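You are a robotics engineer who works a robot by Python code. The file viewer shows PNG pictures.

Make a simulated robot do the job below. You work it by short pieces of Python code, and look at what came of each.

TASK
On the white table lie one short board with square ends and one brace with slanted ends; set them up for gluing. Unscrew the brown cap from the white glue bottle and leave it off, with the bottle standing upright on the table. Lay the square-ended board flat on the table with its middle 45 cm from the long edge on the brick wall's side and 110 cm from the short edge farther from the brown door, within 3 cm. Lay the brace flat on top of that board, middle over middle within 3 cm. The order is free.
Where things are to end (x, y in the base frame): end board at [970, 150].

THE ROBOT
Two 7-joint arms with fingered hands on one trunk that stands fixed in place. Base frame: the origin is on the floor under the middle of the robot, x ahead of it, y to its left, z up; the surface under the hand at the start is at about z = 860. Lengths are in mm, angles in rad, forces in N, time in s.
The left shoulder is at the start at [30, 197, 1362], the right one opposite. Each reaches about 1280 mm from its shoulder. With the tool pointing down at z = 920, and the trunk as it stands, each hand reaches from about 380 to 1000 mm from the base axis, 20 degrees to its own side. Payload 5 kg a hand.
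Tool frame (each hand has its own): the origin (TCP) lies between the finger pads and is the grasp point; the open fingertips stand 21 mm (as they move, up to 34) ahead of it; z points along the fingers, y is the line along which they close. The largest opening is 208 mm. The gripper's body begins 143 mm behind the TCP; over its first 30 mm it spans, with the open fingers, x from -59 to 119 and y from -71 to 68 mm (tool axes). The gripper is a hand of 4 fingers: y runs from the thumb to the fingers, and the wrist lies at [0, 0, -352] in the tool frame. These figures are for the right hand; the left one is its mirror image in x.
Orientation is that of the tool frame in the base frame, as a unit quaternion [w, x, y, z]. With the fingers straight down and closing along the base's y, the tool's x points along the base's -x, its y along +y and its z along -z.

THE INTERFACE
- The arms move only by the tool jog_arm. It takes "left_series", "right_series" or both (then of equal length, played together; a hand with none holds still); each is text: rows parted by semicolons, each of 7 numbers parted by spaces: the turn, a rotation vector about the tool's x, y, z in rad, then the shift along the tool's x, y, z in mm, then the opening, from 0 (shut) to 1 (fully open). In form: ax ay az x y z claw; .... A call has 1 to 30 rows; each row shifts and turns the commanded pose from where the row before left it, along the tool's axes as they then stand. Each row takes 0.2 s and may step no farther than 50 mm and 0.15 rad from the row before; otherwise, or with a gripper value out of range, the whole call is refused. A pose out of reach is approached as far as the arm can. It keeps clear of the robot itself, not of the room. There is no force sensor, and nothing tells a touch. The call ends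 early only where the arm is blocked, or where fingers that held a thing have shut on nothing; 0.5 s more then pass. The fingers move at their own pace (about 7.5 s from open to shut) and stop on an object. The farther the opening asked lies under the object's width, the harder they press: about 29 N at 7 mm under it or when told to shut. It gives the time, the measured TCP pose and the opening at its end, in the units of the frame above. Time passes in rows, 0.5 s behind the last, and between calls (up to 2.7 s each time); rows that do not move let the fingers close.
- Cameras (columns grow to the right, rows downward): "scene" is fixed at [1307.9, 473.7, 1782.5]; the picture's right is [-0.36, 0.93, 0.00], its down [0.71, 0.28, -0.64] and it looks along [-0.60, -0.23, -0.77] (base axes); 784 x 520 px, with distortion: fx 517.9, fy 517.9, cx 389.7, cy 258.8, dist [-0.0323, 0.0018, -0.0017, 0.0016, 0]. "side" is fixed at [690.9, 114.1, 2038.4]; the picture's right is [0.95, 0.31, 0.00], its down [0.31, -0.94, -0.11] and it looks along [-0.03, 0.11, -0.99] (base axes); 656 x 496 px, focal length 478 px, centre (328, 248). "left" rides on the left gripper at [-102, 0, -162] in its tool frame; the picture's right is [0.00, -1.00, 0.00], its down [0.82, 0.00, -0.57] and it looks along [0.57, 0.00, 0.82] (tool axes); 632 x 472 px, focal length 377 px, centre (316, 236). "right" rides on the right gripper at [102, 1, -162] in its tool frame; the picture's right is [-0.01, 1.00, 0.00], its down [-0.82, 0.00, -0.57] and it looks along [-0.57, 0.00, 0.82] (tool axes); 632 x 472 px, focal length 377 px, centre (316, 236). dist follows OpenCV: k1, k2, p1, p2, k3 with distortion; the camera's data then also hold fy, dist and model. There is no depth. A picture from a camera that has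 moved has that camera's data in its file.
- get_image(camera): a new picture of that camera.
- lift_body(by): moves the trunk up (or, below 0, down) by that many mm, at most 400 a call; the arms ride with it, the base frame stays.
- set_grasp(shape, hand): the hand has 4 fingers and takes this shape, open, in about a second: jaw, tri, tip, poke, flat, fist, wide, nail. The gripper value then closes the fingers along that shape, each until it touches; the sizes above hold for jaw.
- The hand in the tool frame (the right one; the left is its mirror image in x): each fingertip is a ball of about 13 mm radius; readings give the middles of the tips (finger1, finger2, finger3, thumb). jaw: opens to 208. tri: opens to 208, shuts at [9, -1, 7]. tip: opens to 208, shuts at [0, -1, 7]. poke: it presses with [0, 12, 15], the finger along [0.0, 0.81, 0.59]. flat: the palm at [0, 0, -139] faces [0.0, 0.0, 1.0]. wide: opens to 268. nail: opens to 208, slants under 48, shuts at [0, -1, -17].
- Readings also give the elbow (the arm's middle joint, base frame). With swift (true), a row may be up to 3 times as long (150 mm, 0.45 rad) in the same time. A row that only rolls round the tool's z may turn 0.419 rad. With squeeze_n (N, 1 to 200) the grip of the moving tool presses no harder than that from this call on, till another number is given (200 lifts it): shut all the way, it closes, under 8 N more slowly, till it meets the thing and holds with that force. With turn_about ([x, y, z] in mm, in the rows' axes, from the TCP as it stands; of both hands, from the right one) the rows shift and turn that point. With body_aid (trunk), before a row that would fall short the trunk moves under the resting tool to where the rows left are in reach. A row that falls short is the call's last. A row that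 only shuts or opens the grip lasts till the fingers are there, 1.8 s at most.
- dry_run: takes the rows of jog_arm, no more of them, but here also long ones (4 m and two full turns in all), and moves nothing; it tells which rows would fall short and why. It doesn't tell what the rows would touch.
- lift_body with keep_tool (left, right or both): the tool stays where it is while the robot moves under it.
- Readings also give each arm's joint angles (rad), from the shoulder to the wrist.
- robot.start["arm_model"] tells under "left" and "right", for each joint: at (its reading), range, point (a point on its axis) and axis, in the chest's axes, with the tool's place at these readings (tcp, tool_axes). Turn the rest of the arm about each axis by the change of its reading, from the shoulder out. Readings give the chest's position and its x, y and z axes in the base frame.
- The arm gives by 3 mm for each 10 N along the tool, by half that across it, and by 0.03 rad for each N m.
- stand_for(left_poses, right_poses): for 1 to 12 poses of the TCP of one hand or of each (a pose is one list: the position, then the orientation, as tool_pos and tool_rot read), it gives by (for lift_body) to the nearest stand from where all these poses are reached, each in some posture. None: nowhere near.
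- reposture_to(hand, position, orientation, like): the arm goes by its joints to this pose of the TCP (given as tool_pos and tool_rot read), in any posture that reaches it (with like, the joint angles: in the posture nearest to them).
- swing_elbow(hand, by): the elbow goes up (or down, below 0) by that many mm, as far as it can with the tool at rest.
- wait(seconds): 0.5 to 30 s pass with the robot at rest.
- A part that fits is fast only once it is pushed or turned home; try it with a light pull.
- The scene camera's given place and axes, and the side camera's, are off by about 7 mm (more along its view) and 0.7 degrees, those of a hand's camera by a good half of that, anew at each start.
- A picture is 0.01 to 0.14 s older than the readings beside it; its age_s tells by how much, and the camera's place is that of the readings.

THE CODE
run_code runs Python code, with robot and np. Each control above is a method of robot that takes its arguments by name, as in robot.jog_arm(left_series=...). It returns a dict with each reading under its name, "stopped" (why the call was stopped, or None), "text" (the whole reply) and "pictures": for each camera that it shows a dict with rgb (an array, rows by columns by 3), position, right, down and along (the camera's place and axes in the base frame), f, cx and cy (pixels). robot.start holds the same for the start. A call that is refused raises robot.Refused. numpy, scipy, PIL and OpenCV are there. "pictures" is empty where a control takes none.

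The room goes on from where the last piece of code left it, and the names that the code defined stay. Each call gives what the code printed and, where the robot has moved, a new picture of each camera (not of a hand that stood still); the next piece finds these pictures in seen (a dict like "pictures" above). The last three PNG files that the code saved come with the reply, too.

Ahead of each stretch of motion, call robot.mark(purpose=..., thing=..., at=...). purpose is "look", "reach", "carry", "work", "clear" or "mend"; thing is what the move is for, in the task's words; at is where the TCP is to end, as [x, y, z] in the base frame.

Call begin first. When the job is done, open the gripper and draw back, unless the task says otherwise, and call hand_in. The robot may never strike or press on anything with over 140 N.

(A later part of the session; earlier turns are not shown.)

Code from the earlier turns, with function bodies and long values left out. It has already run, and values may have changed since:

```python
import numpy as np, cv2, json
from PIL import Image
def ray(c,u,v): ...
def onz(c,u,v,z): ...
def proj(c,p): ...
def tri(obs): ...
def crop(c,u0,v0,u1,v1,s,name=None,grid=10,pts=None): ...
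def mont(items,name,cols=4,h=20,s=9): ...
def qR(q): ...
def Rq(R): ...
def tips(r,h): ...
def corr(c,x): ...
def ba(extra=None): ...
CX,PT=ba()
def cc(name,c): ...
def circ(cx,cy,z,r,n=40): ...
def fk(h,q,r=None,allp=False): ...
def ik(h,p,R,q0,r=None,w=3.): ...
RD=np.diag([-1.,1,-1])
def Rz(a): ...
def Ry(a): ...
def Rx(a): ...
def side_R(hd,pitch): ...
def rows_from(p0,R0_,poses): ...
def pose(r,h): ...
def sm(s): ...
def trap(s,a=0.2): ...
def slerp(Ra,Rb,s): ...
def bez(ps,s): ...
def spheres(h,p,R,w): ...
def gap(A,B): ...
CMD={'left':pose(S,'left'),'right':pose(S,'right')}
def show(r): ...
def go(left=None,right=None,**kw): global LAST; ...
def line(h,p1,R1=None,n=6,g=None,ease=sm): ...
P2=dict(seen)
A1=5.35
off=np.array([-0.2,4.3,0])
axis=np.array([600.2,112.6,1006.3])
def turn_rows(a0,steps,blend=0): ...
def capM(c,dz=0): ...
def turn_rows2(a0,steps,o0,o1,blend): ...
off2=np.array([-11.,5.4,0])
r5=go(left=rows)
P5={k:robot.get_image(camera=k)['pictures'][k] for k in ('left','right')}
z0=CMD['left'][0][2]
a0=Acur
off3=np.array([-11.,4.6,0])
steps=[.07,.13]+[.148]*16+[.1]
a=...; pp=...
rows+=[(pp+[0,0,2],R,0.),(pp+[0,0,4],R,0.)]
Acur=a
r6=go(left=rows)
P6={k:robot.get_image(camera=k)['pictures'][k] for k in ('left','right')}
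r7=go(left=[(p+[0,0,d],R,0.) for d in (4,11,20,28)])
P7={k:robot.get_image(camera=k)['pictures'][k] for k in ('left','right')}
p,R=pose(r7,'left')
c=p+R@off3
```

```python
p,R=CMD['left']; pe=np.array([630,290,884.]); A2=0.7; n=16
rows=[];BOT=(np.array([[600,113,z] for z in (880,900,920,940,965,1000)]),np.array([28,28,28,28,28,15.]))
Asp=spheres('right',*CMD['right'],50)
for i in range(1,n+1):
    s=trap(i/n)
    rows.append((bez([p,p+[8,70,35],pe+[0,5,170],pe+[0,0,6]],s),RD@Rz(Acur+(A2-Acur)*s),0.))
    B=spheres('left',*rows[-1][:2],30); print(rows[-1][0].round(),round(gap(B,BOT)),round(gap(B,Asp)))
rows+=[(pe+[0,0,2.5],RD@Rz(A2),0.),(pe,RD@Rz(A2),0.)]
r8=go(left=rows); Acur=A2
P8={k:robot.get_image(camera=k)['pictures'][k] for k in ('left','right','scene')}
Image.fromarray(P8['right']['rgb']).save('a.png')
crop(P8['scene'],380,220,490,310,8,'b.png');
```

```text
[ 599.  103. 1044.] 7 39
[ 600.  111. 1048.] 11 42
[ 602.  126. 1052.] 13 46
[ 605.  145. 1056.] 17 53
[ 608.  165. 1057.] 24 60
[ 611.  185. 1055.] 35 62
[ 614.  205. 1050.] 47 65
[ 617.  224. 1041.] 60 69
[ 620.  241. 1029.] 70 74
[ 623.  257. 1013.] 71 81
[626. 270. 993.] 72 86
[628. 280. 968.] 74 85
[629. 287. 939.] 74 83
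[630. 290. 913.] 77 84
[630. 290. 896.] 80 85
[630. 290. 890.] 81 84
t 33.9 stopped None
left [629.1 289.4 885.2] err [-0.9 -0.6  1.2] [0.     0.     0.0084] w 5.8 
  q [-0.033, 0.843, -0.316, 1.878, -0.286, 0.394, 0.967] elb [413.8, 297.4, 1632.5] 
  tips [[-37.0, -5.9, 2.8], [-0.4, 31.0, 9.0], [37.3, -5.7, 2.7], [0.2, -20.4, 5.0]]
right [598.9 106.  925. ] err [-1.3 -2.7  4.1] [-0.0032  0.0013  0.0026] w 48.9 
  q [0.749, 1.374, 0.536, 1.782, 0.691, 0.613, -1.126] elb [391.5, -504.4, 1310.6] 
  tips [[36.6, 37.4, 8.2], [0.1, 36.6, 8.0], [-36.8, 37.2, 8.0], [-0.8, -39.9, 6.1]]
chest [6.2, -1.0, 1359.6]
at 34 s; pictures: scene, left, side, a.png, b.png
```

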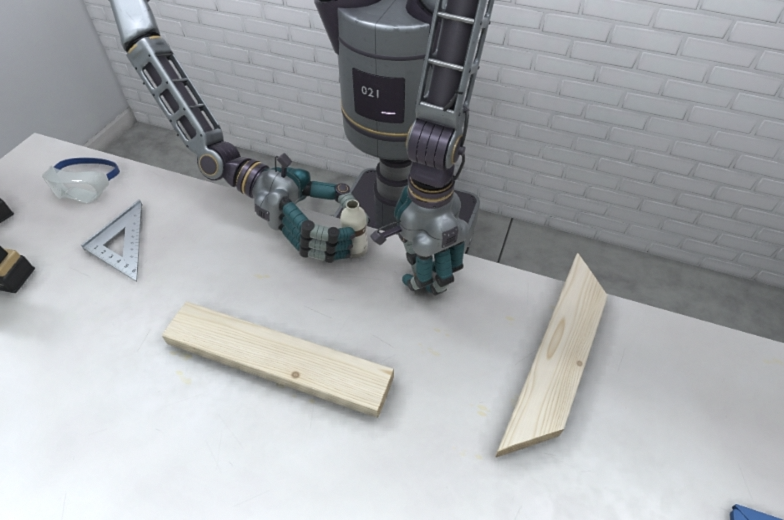

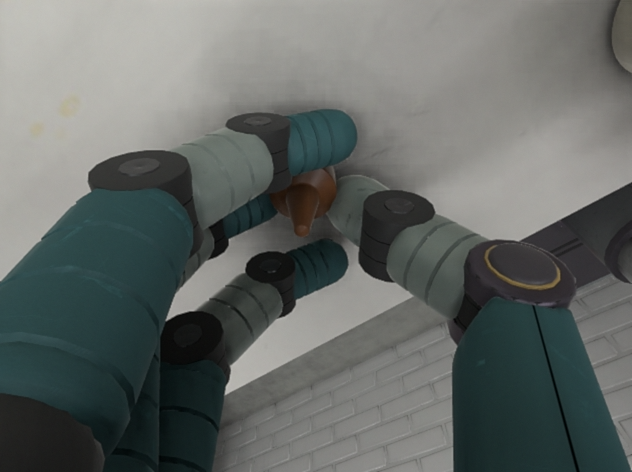

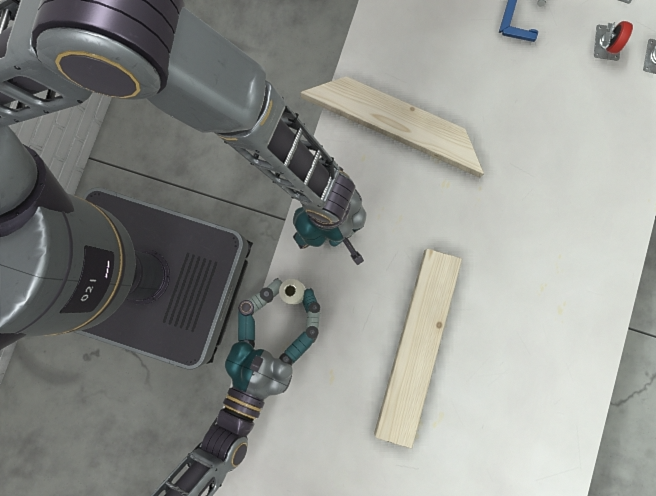

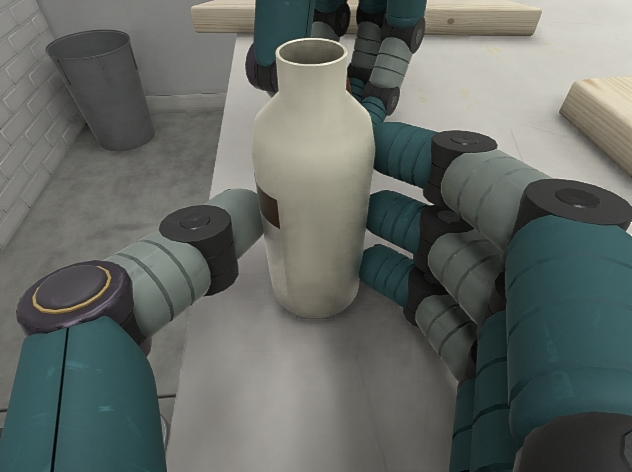

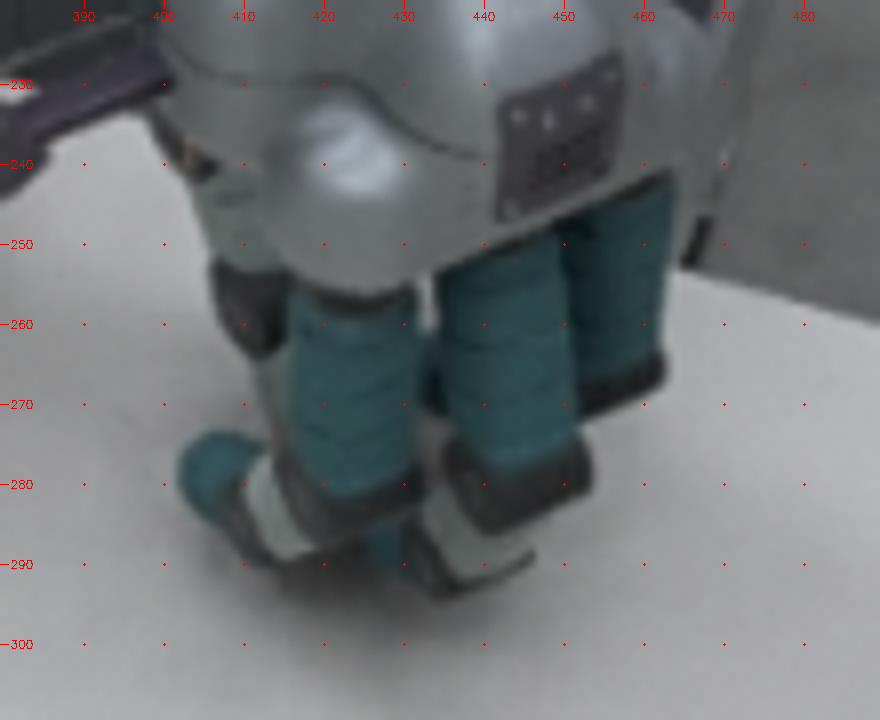

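```python
p,R=CMD['left']
r9=go(left=[(p+[0,0,-1.8],R,0.),(p+[0,0,-3],R,0.)])
robot.mark(purpose='clear',thing='brown cap and white glue bottle',at=[630.,290.,960.])
r9=go(left=[(*CMD['left'],62/208)],right=[(*CMD['right'],90/208)])
P9={k:robot.get_image(camera=k)['pictures'][k] for k in ('left','right','scene')}
crop(P9['scene'],380,220,490,310,8,'b.png');
```

```text
t 34.6 stopped None
left [630.8 290.2 884.3] err [0.8 0.2 3.3] [ 0.0031 -0.0033  0.0103] w 5.3 
  q [-0.04, 0.846, -0.323, 1.88, -0.286, 0.389, 0.972] elb [415.9, 292.9, 1631.9] 
  tips [[-37.0, -6.5, 1.7], [-0.5, 30.2, 9.0], [37.3, -5.7, 2.7], [0.2, -20.4, 5.0]]
right [598.6 106.  925.2] err [-1.6 -2.7  4.3] [-0.0041  0.     -0.0002] w 48.9 
  q [0.747, 1.374, 0.534, 1.782, 0.691, 0.613, -1.126] elb [391.5, -504.4, 1310.6] 
  tips [[36.6, 37.4, 8.2], [0.1, 36.6, 8.0], [-36.8, 37.2, 8.0], [-0.8, -39.9, 6.1]]
chest [5.2, 0.3, 1360.6]
t 37.1 stopped None
left [629.8 289.  881. ] err [-0.2 -1.   0. ] [ 0.0049 -0.0039  0.0021] w 52.7 
  q [-0.04, 0.85, -0.323, 1.878, -0.29, 0.387, 0.967] elb [416.9, 289.1, 1628.6] 
  tips [[-37.0, 36.3, 5.5], [0.1, 45.7, 7.2], [37.1, 32.5, 6.1], [0.6, -27.7, 0.2]]
right [598.9 105.9 925.4] err [-1.3 -2.8  4.5] [-0.0021  0.0002  0.0018] w 89.2 
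  q [0.749, 1.374, 0.536, 1.782, 0.691, 0.613, -1.126] elb [391.5, -504.4, 1310.6] 
  tips [[36.9, 56.7, 7.9], [-0.3, 56.4, 8.7], [-36.9, 56.8, 8.2], [0.5, -60.6, 5.9]]
chest [5.7, 0.4, 1359.9]
at 37 s; pictures: scene, right, left, side, b.png
```

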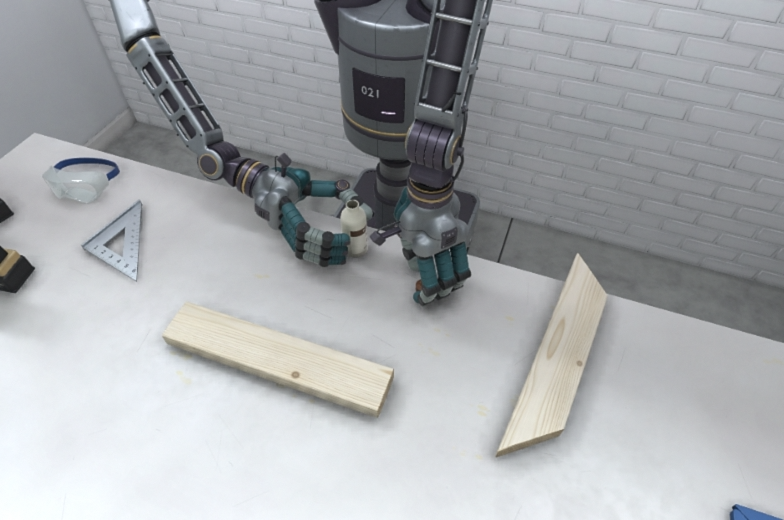

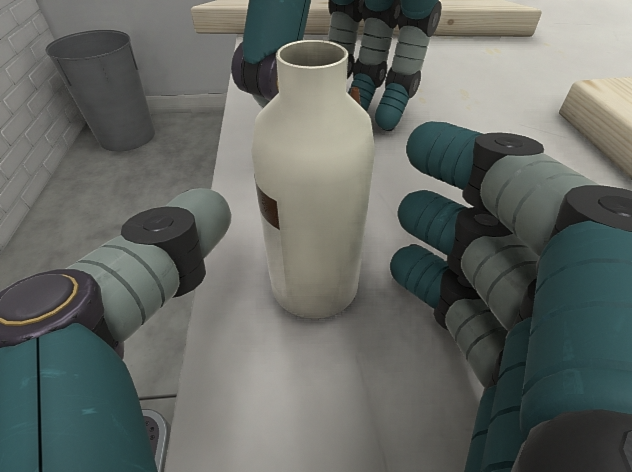

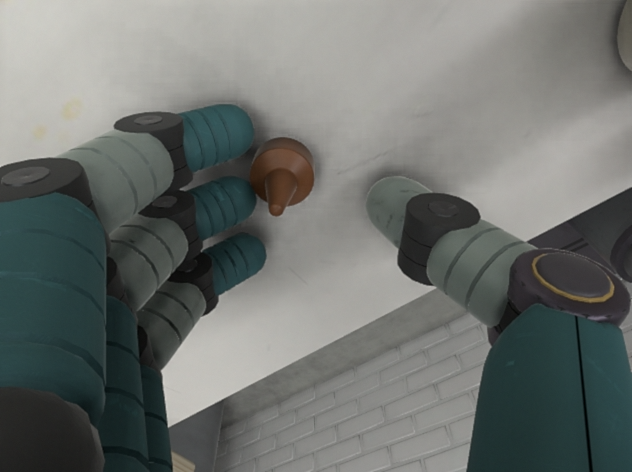

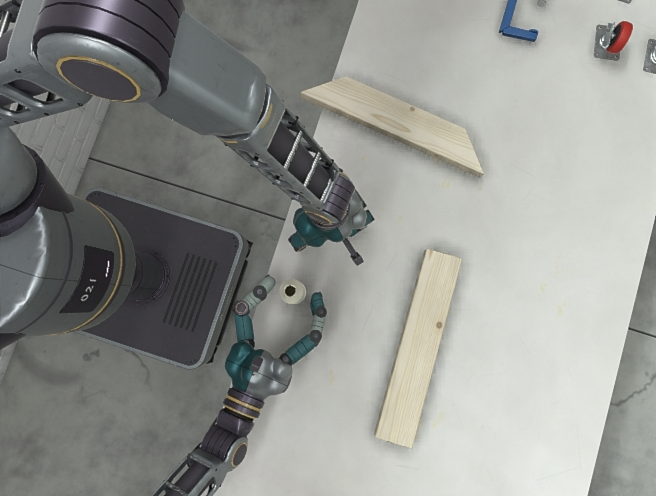

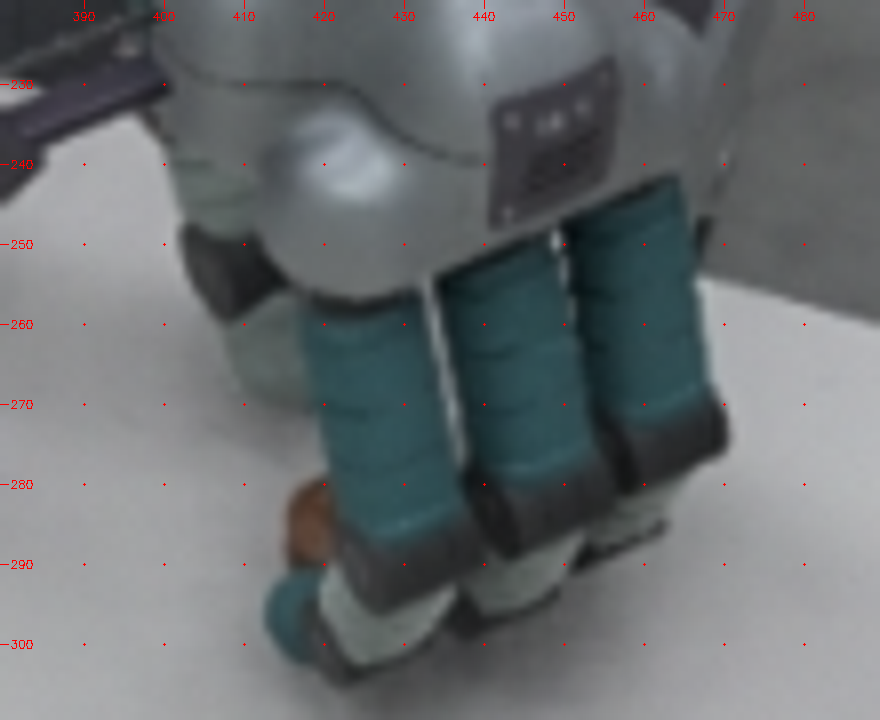

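```python
Bc=np.mean([PT[k] for k in ('b_nr','b_fr','b_fl','b_nl')],0); d=(PT['b_fl']+PT['b_nl']-PT['b_nr']-PT['b_fr'])/2
bang=np.arctan2(d[1],d[0]); print(Bc,np.degrees(bang),np.linalg.norm(d))
def Rtop(psi,th): return Rz(psi)@RD@Ry(-np.radians(th))
p,R=CMD['left']
for th in (0,5,7,9):
    Ra=Rtop(bang-np.pi,th);Rb=Rtop(0,th)
    pa=np.array([Bc[0],Bc[1],891]);pb=np.array([970,150,891.])
    ps=[(p+[0,0,80],R,.6),(pa+[0,0,70],Ra,.6),(pa,Ra,.6),(pa+[0,0,35],Ra,.6),(pb+[0,0,35],Rb,.6),(pb,Rb,.6)]
    t=robot.dry_run(left_series=';'.join(rows_from(p,R,ps)))['text']
    sh=np.array([30,197,1362.])
    print(th,[round(np.linalg.norm(a-352*b[:,2]-sh)) for a,b,_ in ps],t.split('\nleft fing')[0])
```

```text
[922.64776651  83.2955775  897.14891872] 91.30522836734383 455.36492462340993
0 [609, 901, 908, 904, 945, 949] left hand would fall short: row 5, 6 (row 5: the arm is stretched; short by 33.0 mm and 0.611 rad; no clear posture reaches the last pose from here; it does with the tool turned by [0.0, -0.262, 0.0] rad about the base axes; with body_aid the robot looks for a place from which the rows are in reach)
5 [609, 897, 904, 900, 915, 918] every row is in reach
7 [609, 896, 903, 899, 902, 907] every row is in reach
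9 [609, 895, 902, 898, 891, 895] every row is in reach
at 38 s; pictures: scene, side
```

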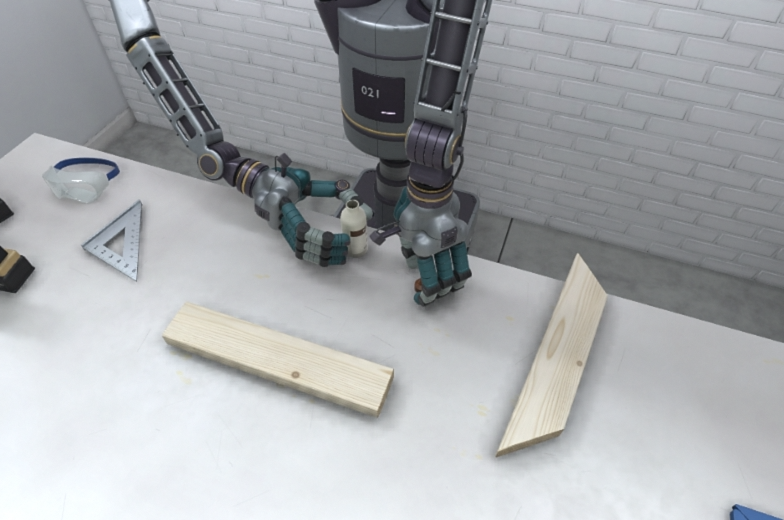

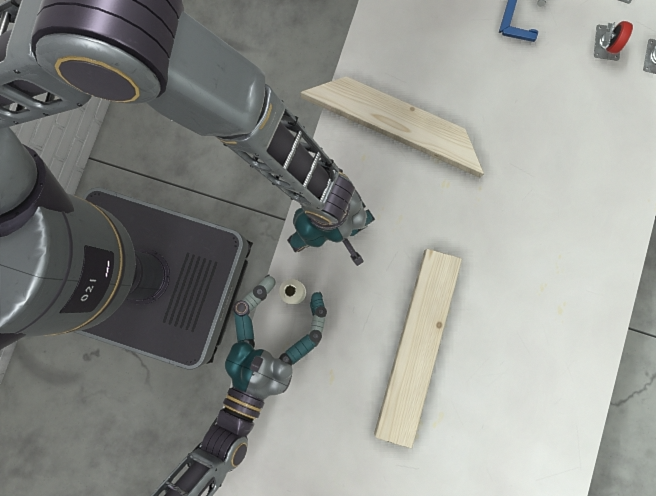

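```python
p,R=CMD['left']; pr,Rr=CMD['right']; n=8
BOT=(np.array([[600,113,z] for z in (880,900,920,940,965,1000)]),np.array([28,28,28,28,28,15.]))
rl=[(p+[0,0,75*trap(i/n,.3)]+R[:,1]*6*sm((i-1)/3),R,(62 if i<2 else 125)/208) for i in range(1,n+1)]
pre=pr-190*Rr[:,2]+[0,0,60]
rr=[(bez([pr,pr-120*Rr[:,2],pre],trap(i/n,.3)),Rr,130/208) for i in range(1,n+1)]
r10=go(left=rl,right=rr)
TH=7
Ra=Rtop(bang-np.pi,TH); pa=np.array([Bc[0],Bc[1],891.]); pa[:2]-=7*Ra[:2,2]
p,R=CMD['left']; n=13; ph=pa+[0,0,65]
rows=[(bez([p,p+[130,-10,40],ph+[-20,30,50],ph],trap(i/n)),slerp(R,Ra,trap(i/n)),125/208) for i in range(1,n+1)]
print([round(gap(spheres('left',a,b,125),BOT)) for a,b,_ in rows])
robot.mark(purpose='reach',thing='square-ended board',at=[float(v) for v in pa.round()])
r11=go(left=rows)
```

```text
t 40.4 stopped None
left [632.5 294.9 956.6] err [-1.4  0.3  0.6] [0.0033 0.0031 0.004 ] w 125.1 
  q [-0.07, 0.719, -0.321, 1.895, -0.283, 0.508, 0.946] elb [376.4, 297.9, 1680.4] 
  tips [[-37.3, 74.6, 10.1], [0.2, 74.8, 8.8], [37.2, 74.6, 9.3], [-0.2, -78.1, 6.5]]
right [ 582.9  -78.  1023.7] err [-1.1 -1.5  3.2] [-0.0021  0.0002  0.0018] w 127.8 
  q [0.892, 1.04, 0.469, 1.852, 0.621, 0.918, -1.014] elb [314.7, -574.1, 1448.2] 
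  tips [[37.1, 76.8, 9.2], [0.3, 77.5, 8.9], [-37.0, 76.9, 9.2], [0.3, -79.5, 5.2]]
chest [5.7, -0.1, 1358.6]
[72, 70, 70, 74, 85, 100, 119, 140, 159, 176, 187, 192, 192]
t 44.2 stopped None
left [921.3  83.6 956. ] err [-1.3 -0.5  0. ] [ 0.0019  0.0026 -0.0031] w 125.2 
  q [-0.042, 1.293, 0.037, 0.744, -0.295, 1.127, 0.201] elb [501.6, 208.8, 1454.7] 
  tips [[-37.3, 74.6, 10.1], [0.2, 74.8, 8.8], [37.2, 74.6, 9.3], [-0.2, -78.1, 6.5]]
right [ 582.9  -78.4 1023.8] err [-1.1 -1.9  3.3] [-0.0021  0.0002  0.0018] w 127.8 
  q [0.894, 1.038, 0.469, 1.855, 0.621, 0.916, -1.016] elb [314.7, -574.1, 1448.2] 
  tips [[37.1, 76.8, 9.2], [0.3, 77.5, 8.9], [-37.0, 76.9, 9.2], [0.3, -79.5, 5.2]]
chest [6.8, -0.8, 1360.0]
at 44 s; pictures: scene, right, left, side
```

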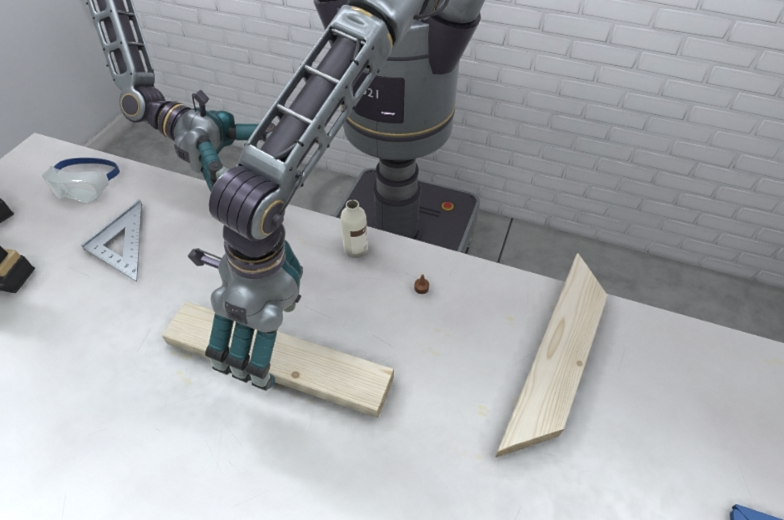

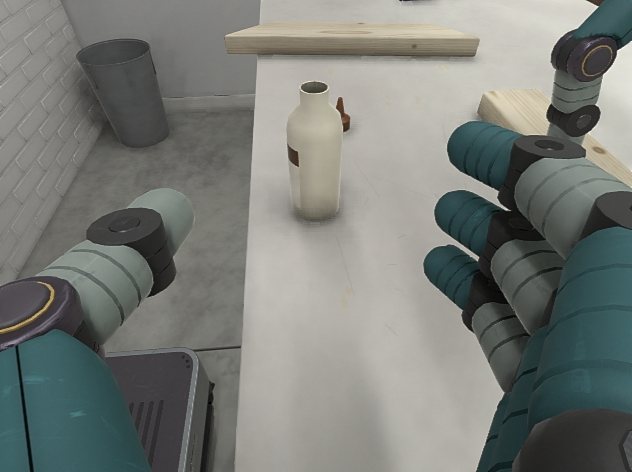

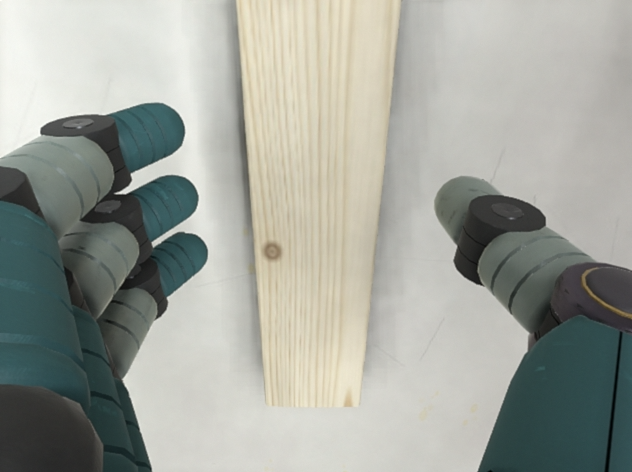

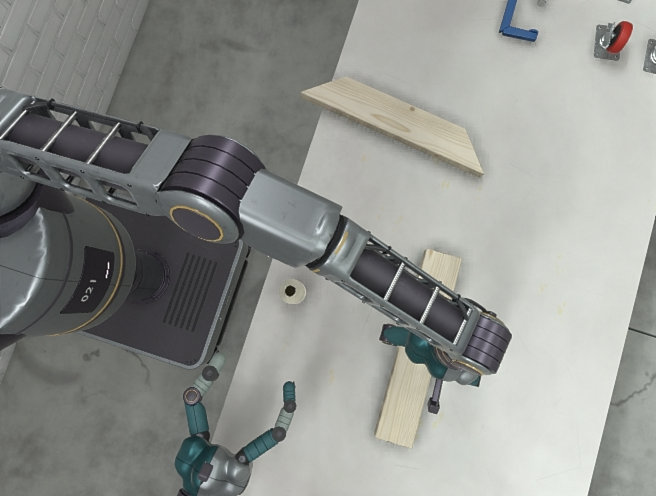

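```python
Lc=cc('left',seen['left'])
for uv in [(236,0),(400,0),(266,406),(359,407),(272,251)]: print(onz(Lc,*uv,898).round(1))
r12=go(left=line('left',pa+[0.5,0,0],None,6,106/208))
r12=go(left=[(*CMD['left'],0.)],squeeze_n=30)
```

```text
[960.7 -10.7 898. ]
[874.  -13.1 898. ]
[956.  310.5 898. ]
[869.2 309.9 898. ]
[945.9 142.8 898. ]
t 45.9 stopped None
left [919.8  85.  888.5] err [-3.3  0.9 -2.5] [ 0.0019  0.0055 -0.0033] w 105.5 
  q [-0.019, 1.393, 0.03, 0.682, -0.293, 1.086, 0.183] elb [509.9, 201.0, 1404.9] 
  tips [[-36.7, 65.7, 7.8], [0.3, 66.2, 9.4], [37.4, 66.1, 8.0], [0.0, -68.1, 4.9]]
right [ 583.3  -79.  1024.8] err [-0.7 -2.5  4.3] [-0.0021  0.0002  0.0018] w 127.8 
  q [0.894, 1.037, 0.469, 1.855, 0.621, 0.916, -1.016] elb [315.0, -571.9, 1445.6] 
  tips [[37.1, 76.8, 9.2], [0.3, 77.5, 8.9], [-37.0, 76.9, 9.2], [0.3, -79.5, 5.2]]
chest [6.8, -0.8, 1360.0]
t 48.2 stopped None
left [921.4  83.9 889.1] err [-1.7 -0.2 -1.9] [ 0.0019  0.0026 -0.0031] w 83.2 
  q [-0.019, 1.391, 0.03, 0.682, -0.293, 1.086, 0.185] elb [509.9, 201.0, 1404.9] 
  tips [[-35.6, 54.6, 7.7], [0.2, 53.7, 8.5], [36.2, 53.2, 8.7], [0.3, -56.8, 5.0]]
right [ 583.4  -78.9 1024.8] err [-0.6 -2.4  4.3] [-0.0021  0.0002  0.0018] w 127.8 
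  q [0.894, 1.037, 0.469, 1.855, 0.621, 0.916, -1.016] elb [315.6, -572.3, 1445.0] 
  tips [[37.1, 76.8, 9.2], [0.3, 77.5, 8.9], [-37.0, 76.9, 9.2], [0.3, -79.5, 5.2]]
chest [6.8, -0.8, 1360.0]
at 48 s; pictures: scene, left, side
```

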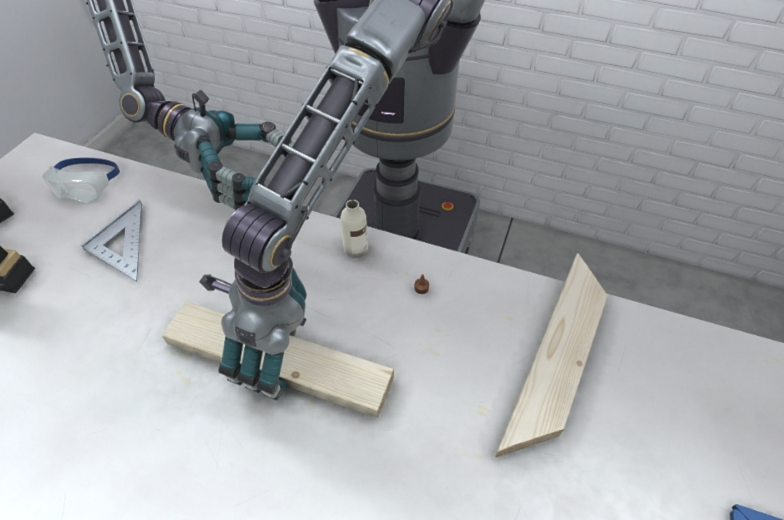

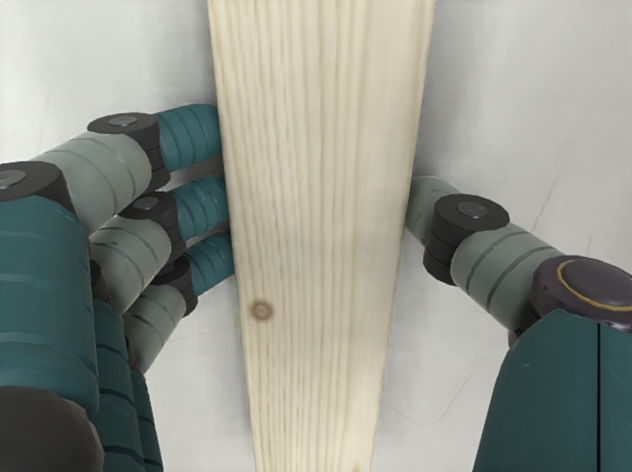

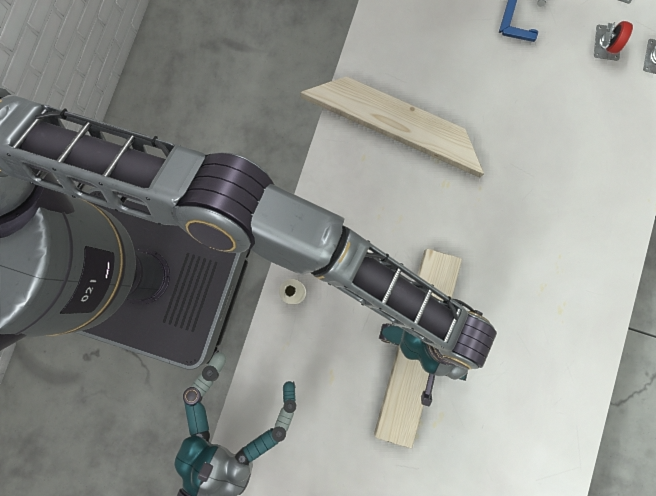

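```python
P12=dict(seen)
p,R=CMD['left']; Rb=Rtop(0,TH); pb=np.array([970.8,150.,891.]); n=15; H=35
rows=[(p+[0,0,z],R,0.) for z in (5,15,26)]
for i in range(1,n+1):
    s=trap(i/n)
    q=p+(pb-p)*s**1.3; q[2]=891+(33 if i==1 else H if i<n-1 else 31 if i==n-1 else 24)
    rows.append((q,Rtop((bang-np.pi)*(1-s),TH),0.))
rows+=[(pb+[0,0,z],Rb,0.) for z in (15,8,3,0)]
print([round(np.linalg.norm(a-352*b[:,2]-sh)) for a,b,_ in rows])
t=robot.dry_run(left_series=';'.join(rows_from(p,R,rows)))['text']; print(t)
if t.startswith('every'):
    robot.mark(purpose='carry',thing='square-ended board',at=[970.,150.,891.])
    r13=go(left=rows)
```

```text
[902, 901, 900, 899, 896, 894, 891, 890, 888, 888, 888, 889, 891, 893, 897, 900, 903, 904, 905, 906, 907, 907]
every row is in reach
left fingertips at the last pose, as now bent (base frame): [[1008.0, 204.0, 888.0], [971.0, 204.0, 883.0], [934.0, 204.0, 879.0], [971.0, 93.0, 886.0]]
t 52.9 stopped None
left [970.  148.8 889.2] err [-0.8 -1.2 -1.8] [ 0.0039 -0.0019  0.0022] w 83.1 
  q [-0.093, 1.407, -0.278, 0.66, -0.101, 0.97, 1.663] elb [509.5, 178.5, 1408.8] 
  tips [[-35.6, 54.6, 7.7], [0.3, 54.1, 8.5], [36.2, 53.2, 8.7], [0.3, -56.8, 5.0]]
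right [ 583.7  -78.9 1024.6] err [-0.3 -2.4  4.1] [-0.0021  0.0002  0.0018] w 127.8 
  q [0.894, 1.038, 0.469, 1.855, 0.621, 0.915, -1.018] elb [315.1, -575.1, 1446.9] 
  tips [[37.1, 76.8, 9.2], [0.3, 77.5, 8.9], [-37.0, 76.9, 9.2], [0.3, -79.5, 5.2]]
chest [7.4, -2.1, 1360.2]
at 53 s; pictures: scene, left, side
```

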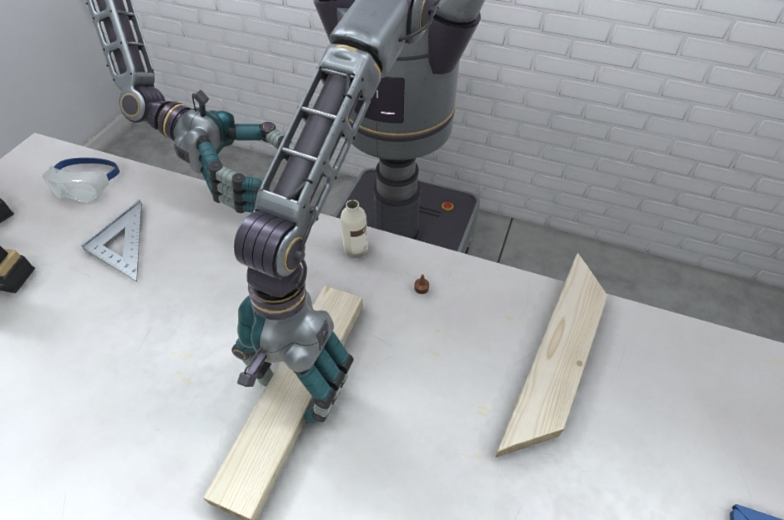

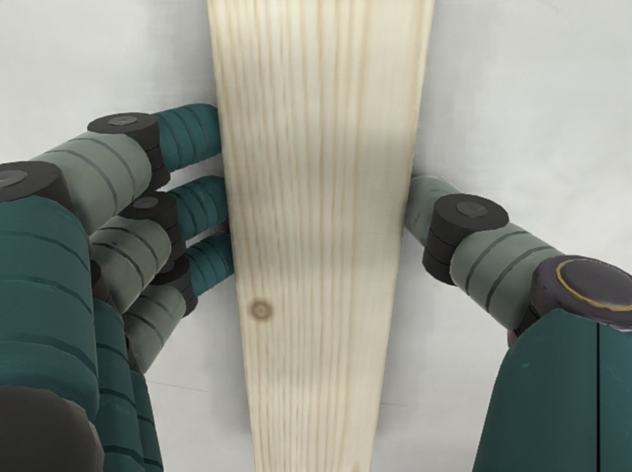

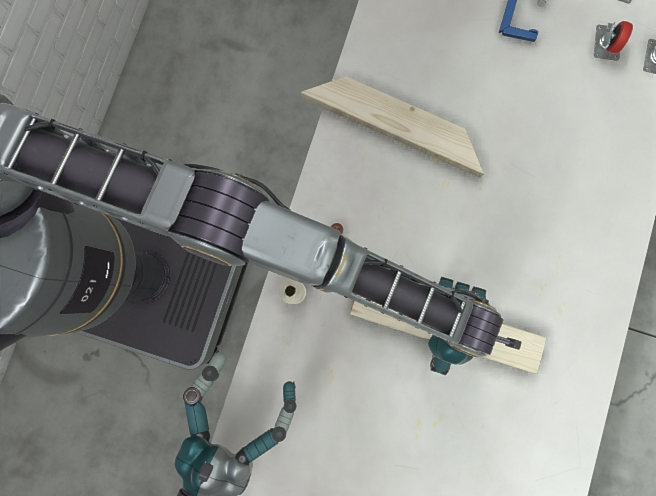

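```python
s_=cc('scene',seen['scene'])
C4=np.array([onz(s_,*uv,897.5) for uv in [(325,287),(363,296),(204,497),(252,517)]]); print(C4.round(1),C4.mean(0))
assert np.linalg.norm(C4.mean(0)[:2]-[970,150])<10
d=PT['r_ft']-PT['r_nt']+PT['r_fs']-PT['r_ns']; rang=np.arctan2(d[1],d[0])
Rc_=np.mean([PT[k] for k in ('r_ft','r_nt','r_fs','r_ns')],0); print(Rc_,np.degrees(rang))
p,R=CMD['left']
robot.mark(purpose='clear',thing='square-ended board',at=[970.,150.,950.])
r14=go(left=[(p,R,108/208)]+[(p+[0,0,z],R,125/208) for z in (8,24,44,60)])
Rbr=Rtop(rang,TH); pbr=np.array([Rc_[0],Rc_[1],891.]); pbr[:2]-=7*Rbr[:2,2]
p,R=CMD['left']; n=16; ph=pbr+[0,0,65]
rows=[(bez([p,p+[-50,100,50],ph+[40,-70,50],ph],trap(i/n)),slerp(R,Rbr,trap(i/n)),125/208) for i in range(1,n+1)]
print(max(np.linalg.norm(a[0]-b[0]) for a,b in zip(rows[1:],rows[:-1])))
robot.mark(purpose='reach',thing='brace',at=[float(v) for v in pbr.round()])
if max(np.linalg.norm(a[0]-b[0]) for a,b in zip(rows[1:],rows[:-1]))>49:
    n=18; rows=[(bez([p,p+[-50,100,50],ph+[40,-70,50],ph],trap(i/n)),slerp(R,Rbr,trap(i/n)),125/208) for i in range(1,n+1)]
r15=go(left=rows)
```

```text
[[ 748.8  109.2  897.5]
 [ 741.7  192.9  897.5]
 [1198.8  106.8  897.5]
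 [1196.5  194.1  897.5]] [971.44532095 150.7422207  897.5       ]
[713.74911185 602.41671781 897.21912708] -7.136981251387817
t 55.5 stopped None
left [970.3 148.3 951.3] err [-0.5 -1.7  0.3] [0.0019 0.0021 0.0021] w 124.2 
  q [-0.119, 1.328, -0.281, 0.691, -0.099, 1.026, 1.662] elb [501.8, 182.2, 1448.1] 
  tips [[-37.5, 75.1, 8.8], [0.3, 75.0, 9.2], [36.5, 74.8, 8.4], [-0.9, -77.3, 6.0]]
right [ 583.4  -78.9 1024.5] err [-0.6 -2.4  4. ] [-0.0021  0.0002  0.0018] w 127.8 
  q [0.894, 1.04, 0.469, 1.854, 0.621, 0.916, -1.016] elb [315.8, -575.6, 1450.0] 
  tips [[37.1, 76.8, 9.2], [0.3, 77.5, 8.9], [-37.0, 76.9, 9.2], [0.3, -79.5, 5.2]]
chest [6.2, -2.1, 1360.2]
49.85773173095413
t 60.1 stopped None
left [710.8 602.8 957.7] err [-2.1  0.3  1.7] [ 0.0014 -0.0003  0.0023] w 124.2 
  q [0.443, 0.782, -0.199, 1.41, -0.115, 0.674, 0.941] elb [357.1, 456.3, 1596.2] 
  tips [[-37.5, 75.1, 8.8], [0.3, 75.0, 9.2], [36.5, 74.8, 8.4], [-0.1, -77.6, 5.9]]
right [ 582.3  -77.8 1024.1] err [-1.7 -1.3  3.6] [-0.0022 -0.0003 -0.0022] w 127.8 
  q [0.894, 1.04, 0.469, 1.852, 0.621, 0.918, -1.014] elb [315.8, -575.6, 1450.0] 
  tips [[37.1, 76.8, 9.2], [0.3, 77.5, 8.9], [-37.0, 76.9, 9.2], [0.3, -79.5, 5.2]]
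chest [5.2, 1.5, 1360.2]
at 60 s; pictures: scene, left, side
```

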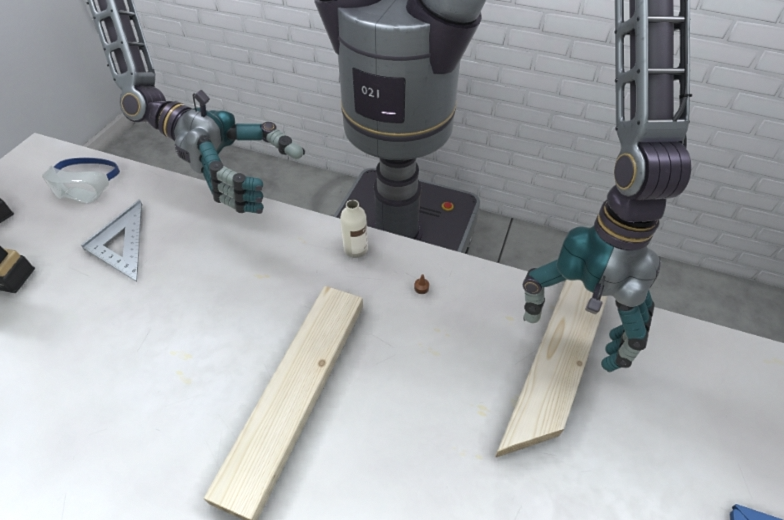

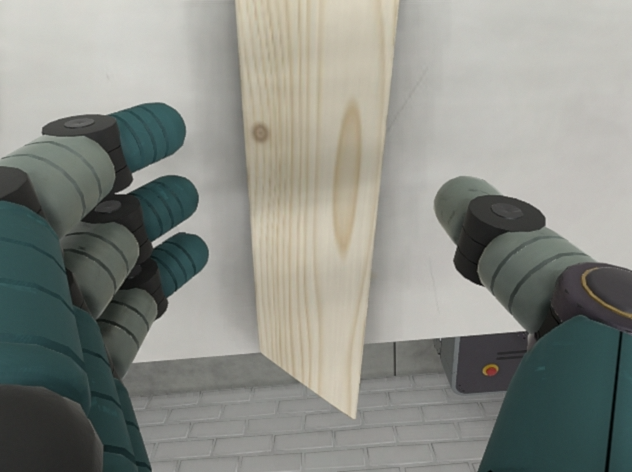

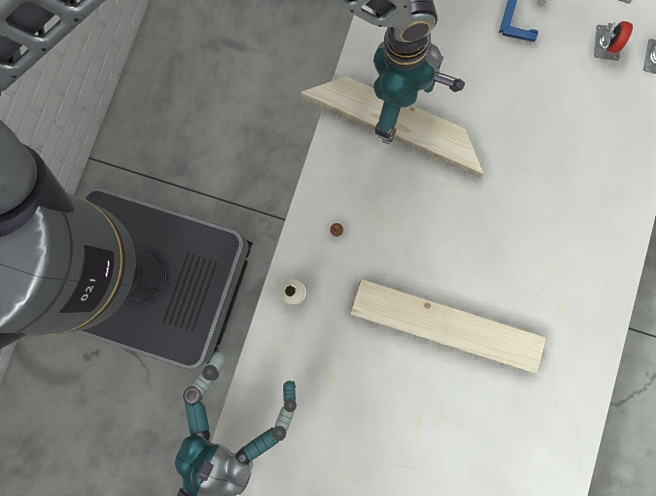

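```python
P15=dict(seen)
d_=cc('side',seen['side'])
C4=np.array([onz(d_,*uv,897.5) for uv in [(361,280),(352,315),(546,338),(538,373)]]); print(C4.round(1),C4.mean(0))
Lc=cc('left',seen['left'])
for uv in [(234,0),(399,0),(260,350),(356,419),(261,133)]: print(onz(Lc,*uv,898).round(1))
print('cap',onz(d_,336.5,229.5,875))
r16=go(left=line('left',pbr+[1,0,-0.5],None,6,106/208))
r16=go(left=[(*CMD['left'],0.)],squeeze_n=30)
```

```text
[[ 746.3  188.8  897.5]
 [ 750.5  103.2  897.5]
 [1201.8  191.1  897.5]
 [1204.6  107.4  897.5]] [975.80211613 147.61001622 897.5       ]
[807.7 632.4 898. ]
[797.6 545.4 898. ]
[558.5 665.3 898. ]
[459.4 590.5 898. ]
[737.2 631.  898. ]
cap [653.00081753 290.54797047 875.        ]
t 61.7 stopped None
left [712.1 603.2 890. ] err [-1.8  0.7 -0.5] [-0.0004  0.0019  0.0022] w 105.6 
  q [0.482, 0.88, -0.178, 1.379, -0.124, 0.606, 0.942] elb [376.1, 472.0, 1551.0] 
  tips [[-36.8, 66.1, 8.7], [0.5, 64.5, 9.3], [38.0, 65.5, 7.4], [-0.2, -67.7, 6.0]]
right [ 582.3  -77.7 1024.2] err [-1.7 -1.2  3.7] [-0.0041  0.0005  0.0038] w 127.8 
  q [0.894, 1.038, 0.469, 1.854, 0.621, 0.916, -1.014] elb [315.8, -575.6, 1450.0] 
  tips [[37.1, 76.8, 9.2], [0.3, 77.5, 8.9], [-37.0, 76.9, 9.2], [0.3, -79.5, 5.2]]
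chest [5.2, 0.6, 1359.4]
t 63.6 stopped None
left [713.3 602.7 890.7] err [-0.6  0.2  0.2] [ 0.0014 -0.0003  0.0023] w 82.9 
  q [0.48, 0.878, -0.18, 1.381, -0.126, 0.602, 0.944] elb [376.5, 466.8, 1550.5] 
  tips [[-37.1, 56.2, 7.7], [0.0, 56.4, 8.5], [37.0, 57.1, 7.7], [0.1, -55.4, 5.3]]
right [ 582.3  -77.6 1024.1] err [-1.7 -1.1  3.6] [-0.0033 -0.0009  0.0008] w 127.8 
  q [0.894, 1.038, 0.469, 1.852, 0.621, 0.918, -1.014] elb [315.8, -575.6, 1450.0] 
  tips [[37.1, 76.8, 9.2], [0.3, 77.5, 8.9], [-37.0, 76.9, 9.2], [0.3, -79.5, 5.2]]
chest [5.2, 0.8, 1359.4]
at 64 s; pictures: scene, left, side
```

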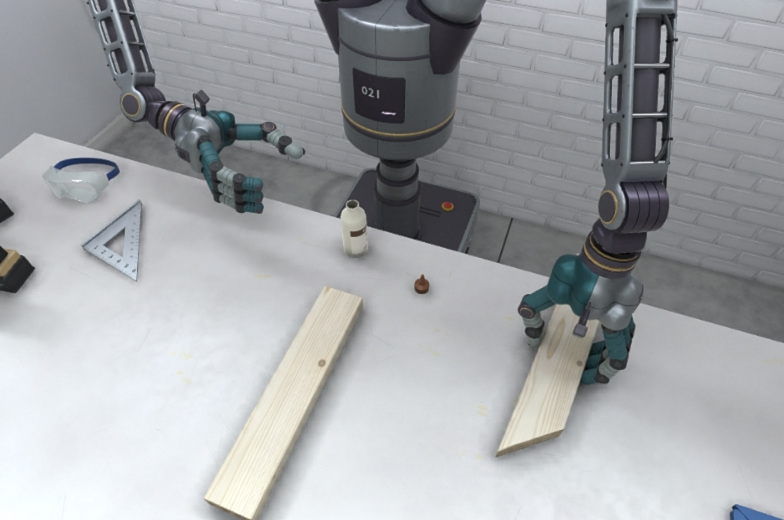

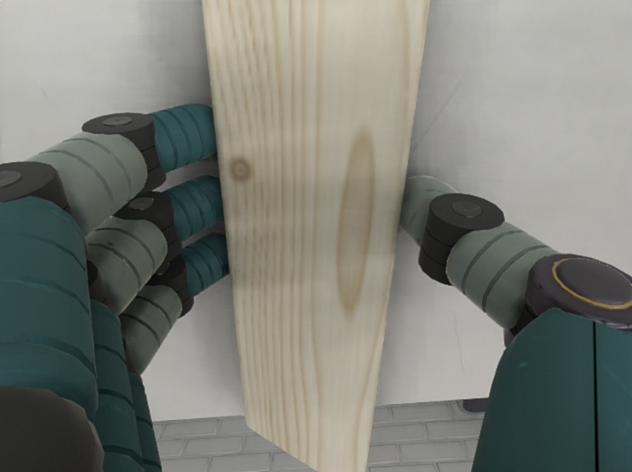

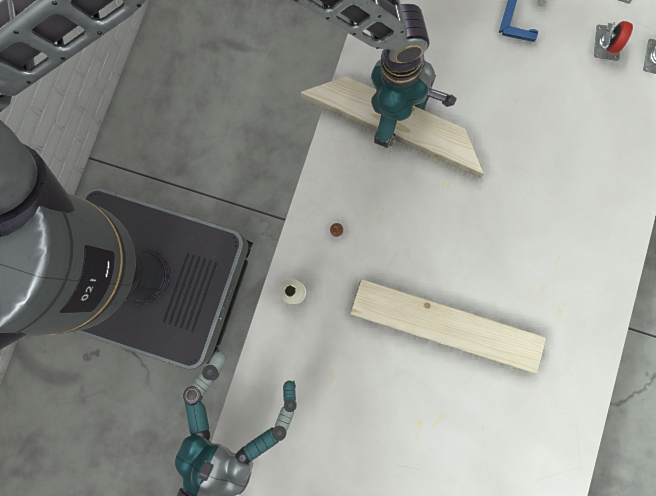

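```python
P16=dict(seen)
p,R=CMD['left']; Rb=Rtop(0.002,TH); pb2=np.array([972.5,148.5,929.3]); n=20
rows=[(p+[0,0,z],R,0.) for z in (5,16,32)]
p1=rows[-1][0]; p2=pb2+[0,0,22]
for i in range(1,n+1):
    s=trap(i/n,.25)
    q=bez([p1,[900,420,0],p2],s); q[2]=np.interp(i,[0,1,2,3,4,n-4,n-2,n-1,n],[p1[2],p1[2]+17,p1[2]+32,p1[2]+43,970,970,965,959,p2[2]])
    rows.append((q,slerp(R,Rb,s),0.))
rows+=[(pb2+[0,0,z],Rb,0.) for z in (14,7,2.5,0)]
print([round(np.linalg.norm(a-352*b[:,2]-sh)) for a,b,_ in rows],max(np.linalg.norm(a[0]-b[0]) for a,b in zip(rows[1:],rows[:-1])))
tipl=R.T@(PT['r_nt']-p); print(min(np.linalg.norm((a+b@tipl)[:2]-[600,113]) for a,b,_ in rows))
t=robot.dry_run(left_series=';'.join(rows_from(p,R,rows)))['text']; print(t)
if t.startswith('every'):
    robot.mark(purpose='carry',thing='brace',at=[972.,149.,929.])
    r17=go(left=rows)
    P17={k:robot.get_image(camera=k)['pictures'][k] for k in ('right','scene')}
    Image.fromarray(P17['right']['rgb']).save('a.png'); crop(P17['scene'],170,250,400,520,4,'b.png',grid=20)
```

```text
[771, 769, 767, 766, 767, 770, 775, 782, 791, 799, 808, 816, 825, 835, 844, 854, 864, 874, 884, 892, 898, 901, 903, 904, 904, 905, 905] 36.131301861718015
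116.7904011128845
every row is in reach
left fingertips at the last pose, as now bent (base frame): [[1009.0, 205.0, 926.0], [972.0, 204.0, 921.0], [935.0, 205.0, 917.0], [972.0, 93.0, 923.0]]
t 70.2 stopped None
left [970.2 147.3 930. ] err [-2.3 -1.2  0.7] [ 0.0001 -0.0039 -0.004 ] w 82.6 
  q [-0.117, 1.347, -0.293, 0.7, -0.082, 0.991, 1.655] elb [504.4, 179.0, 1437.4] 
  tips [[-37.1, 56.2, 7.7], [0.0, 56.4, 8.5], [36.9, 56.2, 8.0], [0.1, -55.4, 5.3]]
right [ 583.2  -78.4 1023.2] err [-0.8 -1.9  2.7] [-0.0011 -0.001   0.0009] w 127.8 
  q [0.894, 1.038, 0.469, 1.855, 0.621, 0.916, -1.016] elb [317.3, -576.2, 1447.5] 
  tips [[37.1, 76.8, 9.2], [0.3, 77.5, 8.9], [-37.0, 76.9, 9.2], [0.3, -79.5, 5.2]]
chest [6.8, -1.1, 1359.4]
at 70 s; pictures: scene, left, side, a.png, b.png
```

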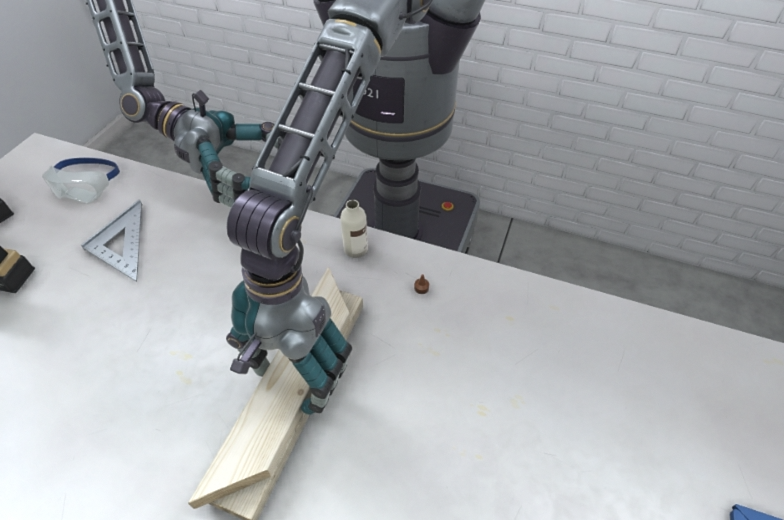

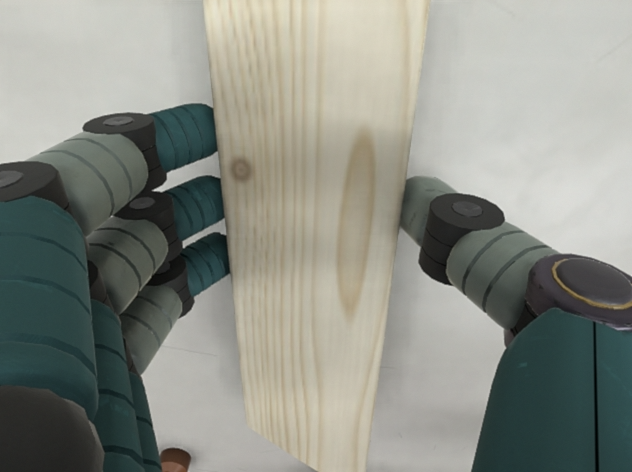

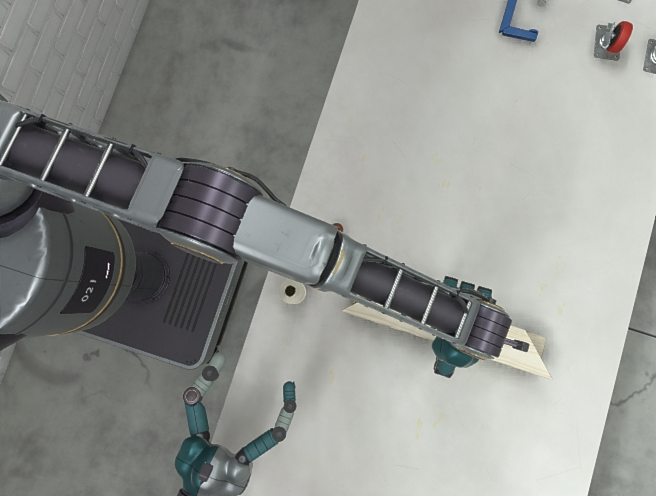

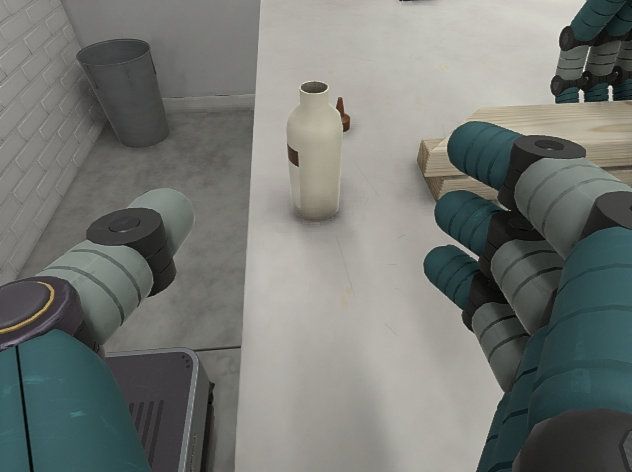

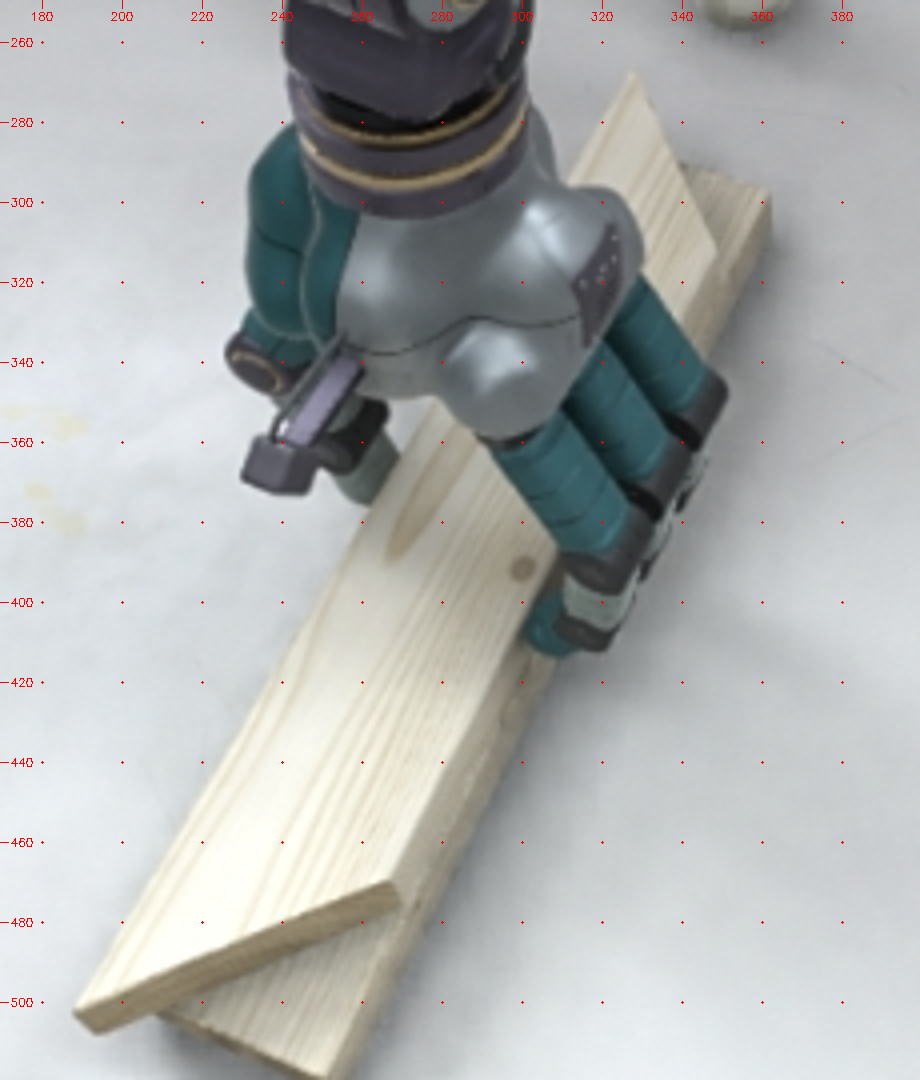

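```python
p,R=CMD['left']; pe=np.array([800,400,1110.]); n=12
robot.mark(purpose='clear',thing='brace',at=[800.,400.,1110.])
rows=[(p,R,110/208)]+[(p+[0,0,z],R,1.) for z in (6,20,42,68)]
p1=rows[-1][0]
rows+=[(bez([p1,p1+[0,0,100],pe],np.sin(np.pi/2*i/n)),R,1.) for i in range(1,n+1)]
print([round(np.linalg.norm(a[0]-b[0])) for a,b in zip(rows[1:],rows[:-1])])
r18=go(left=rows)
P18={k:robot.get_image(camera=k)['pictures'][k] for k in ('right','scene','side')}
crop(P18['scene'],170,180,450,520,3,'a.png',grid=20); crop(P18['side'],270,210,570,400,5,'b.png',grid=20); crop(P18['right'],260,60,632,240,4,'c.png',grid=0);
```

```text
[6, 14, 22, 26, 25, 26, 30, 35, 38, 40, 40, 37, 32, 24, 15, 5]
t 75.9 stopped None
left [ 799.2  399.5 1110.8] err [-0.8 -0.5  0.8] [-0.0022  0.0001  0.0019] w 207.6 
  q [0.016, 0.691, -0.311, 1.415, -0.143, 0.853, 1.395] elb [366.5, 332.3, 1676.9] 
  tips [[-36.9, 117.0, 8.1], [0.2, 117.9, 9.0], [37.3, 116.7, 8.9], [-0.2, -118.8, 5.3]]
right [ 584.2  -78.4 1023.3] err [ 0.2 -1.9  2.8] [-0.0002 -0.0001 -0.0002] w 127.8 
  q [0.894, 1.038, 0.469, 1.852, 0.621, 0.916, -1.014] elb [319.3, -571.9, 1445.7] 
  tips [[37.1, 76.8, 9.2], [0.3, 77.5, 8.9], [-37.0, 76.9, 9.2], [0.3, -79.5, 5.2]]
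chest [5.7, 0.7, 1360.2]
at 76 s; pictures: scene, left, side, a.png, b.png, c.png
```

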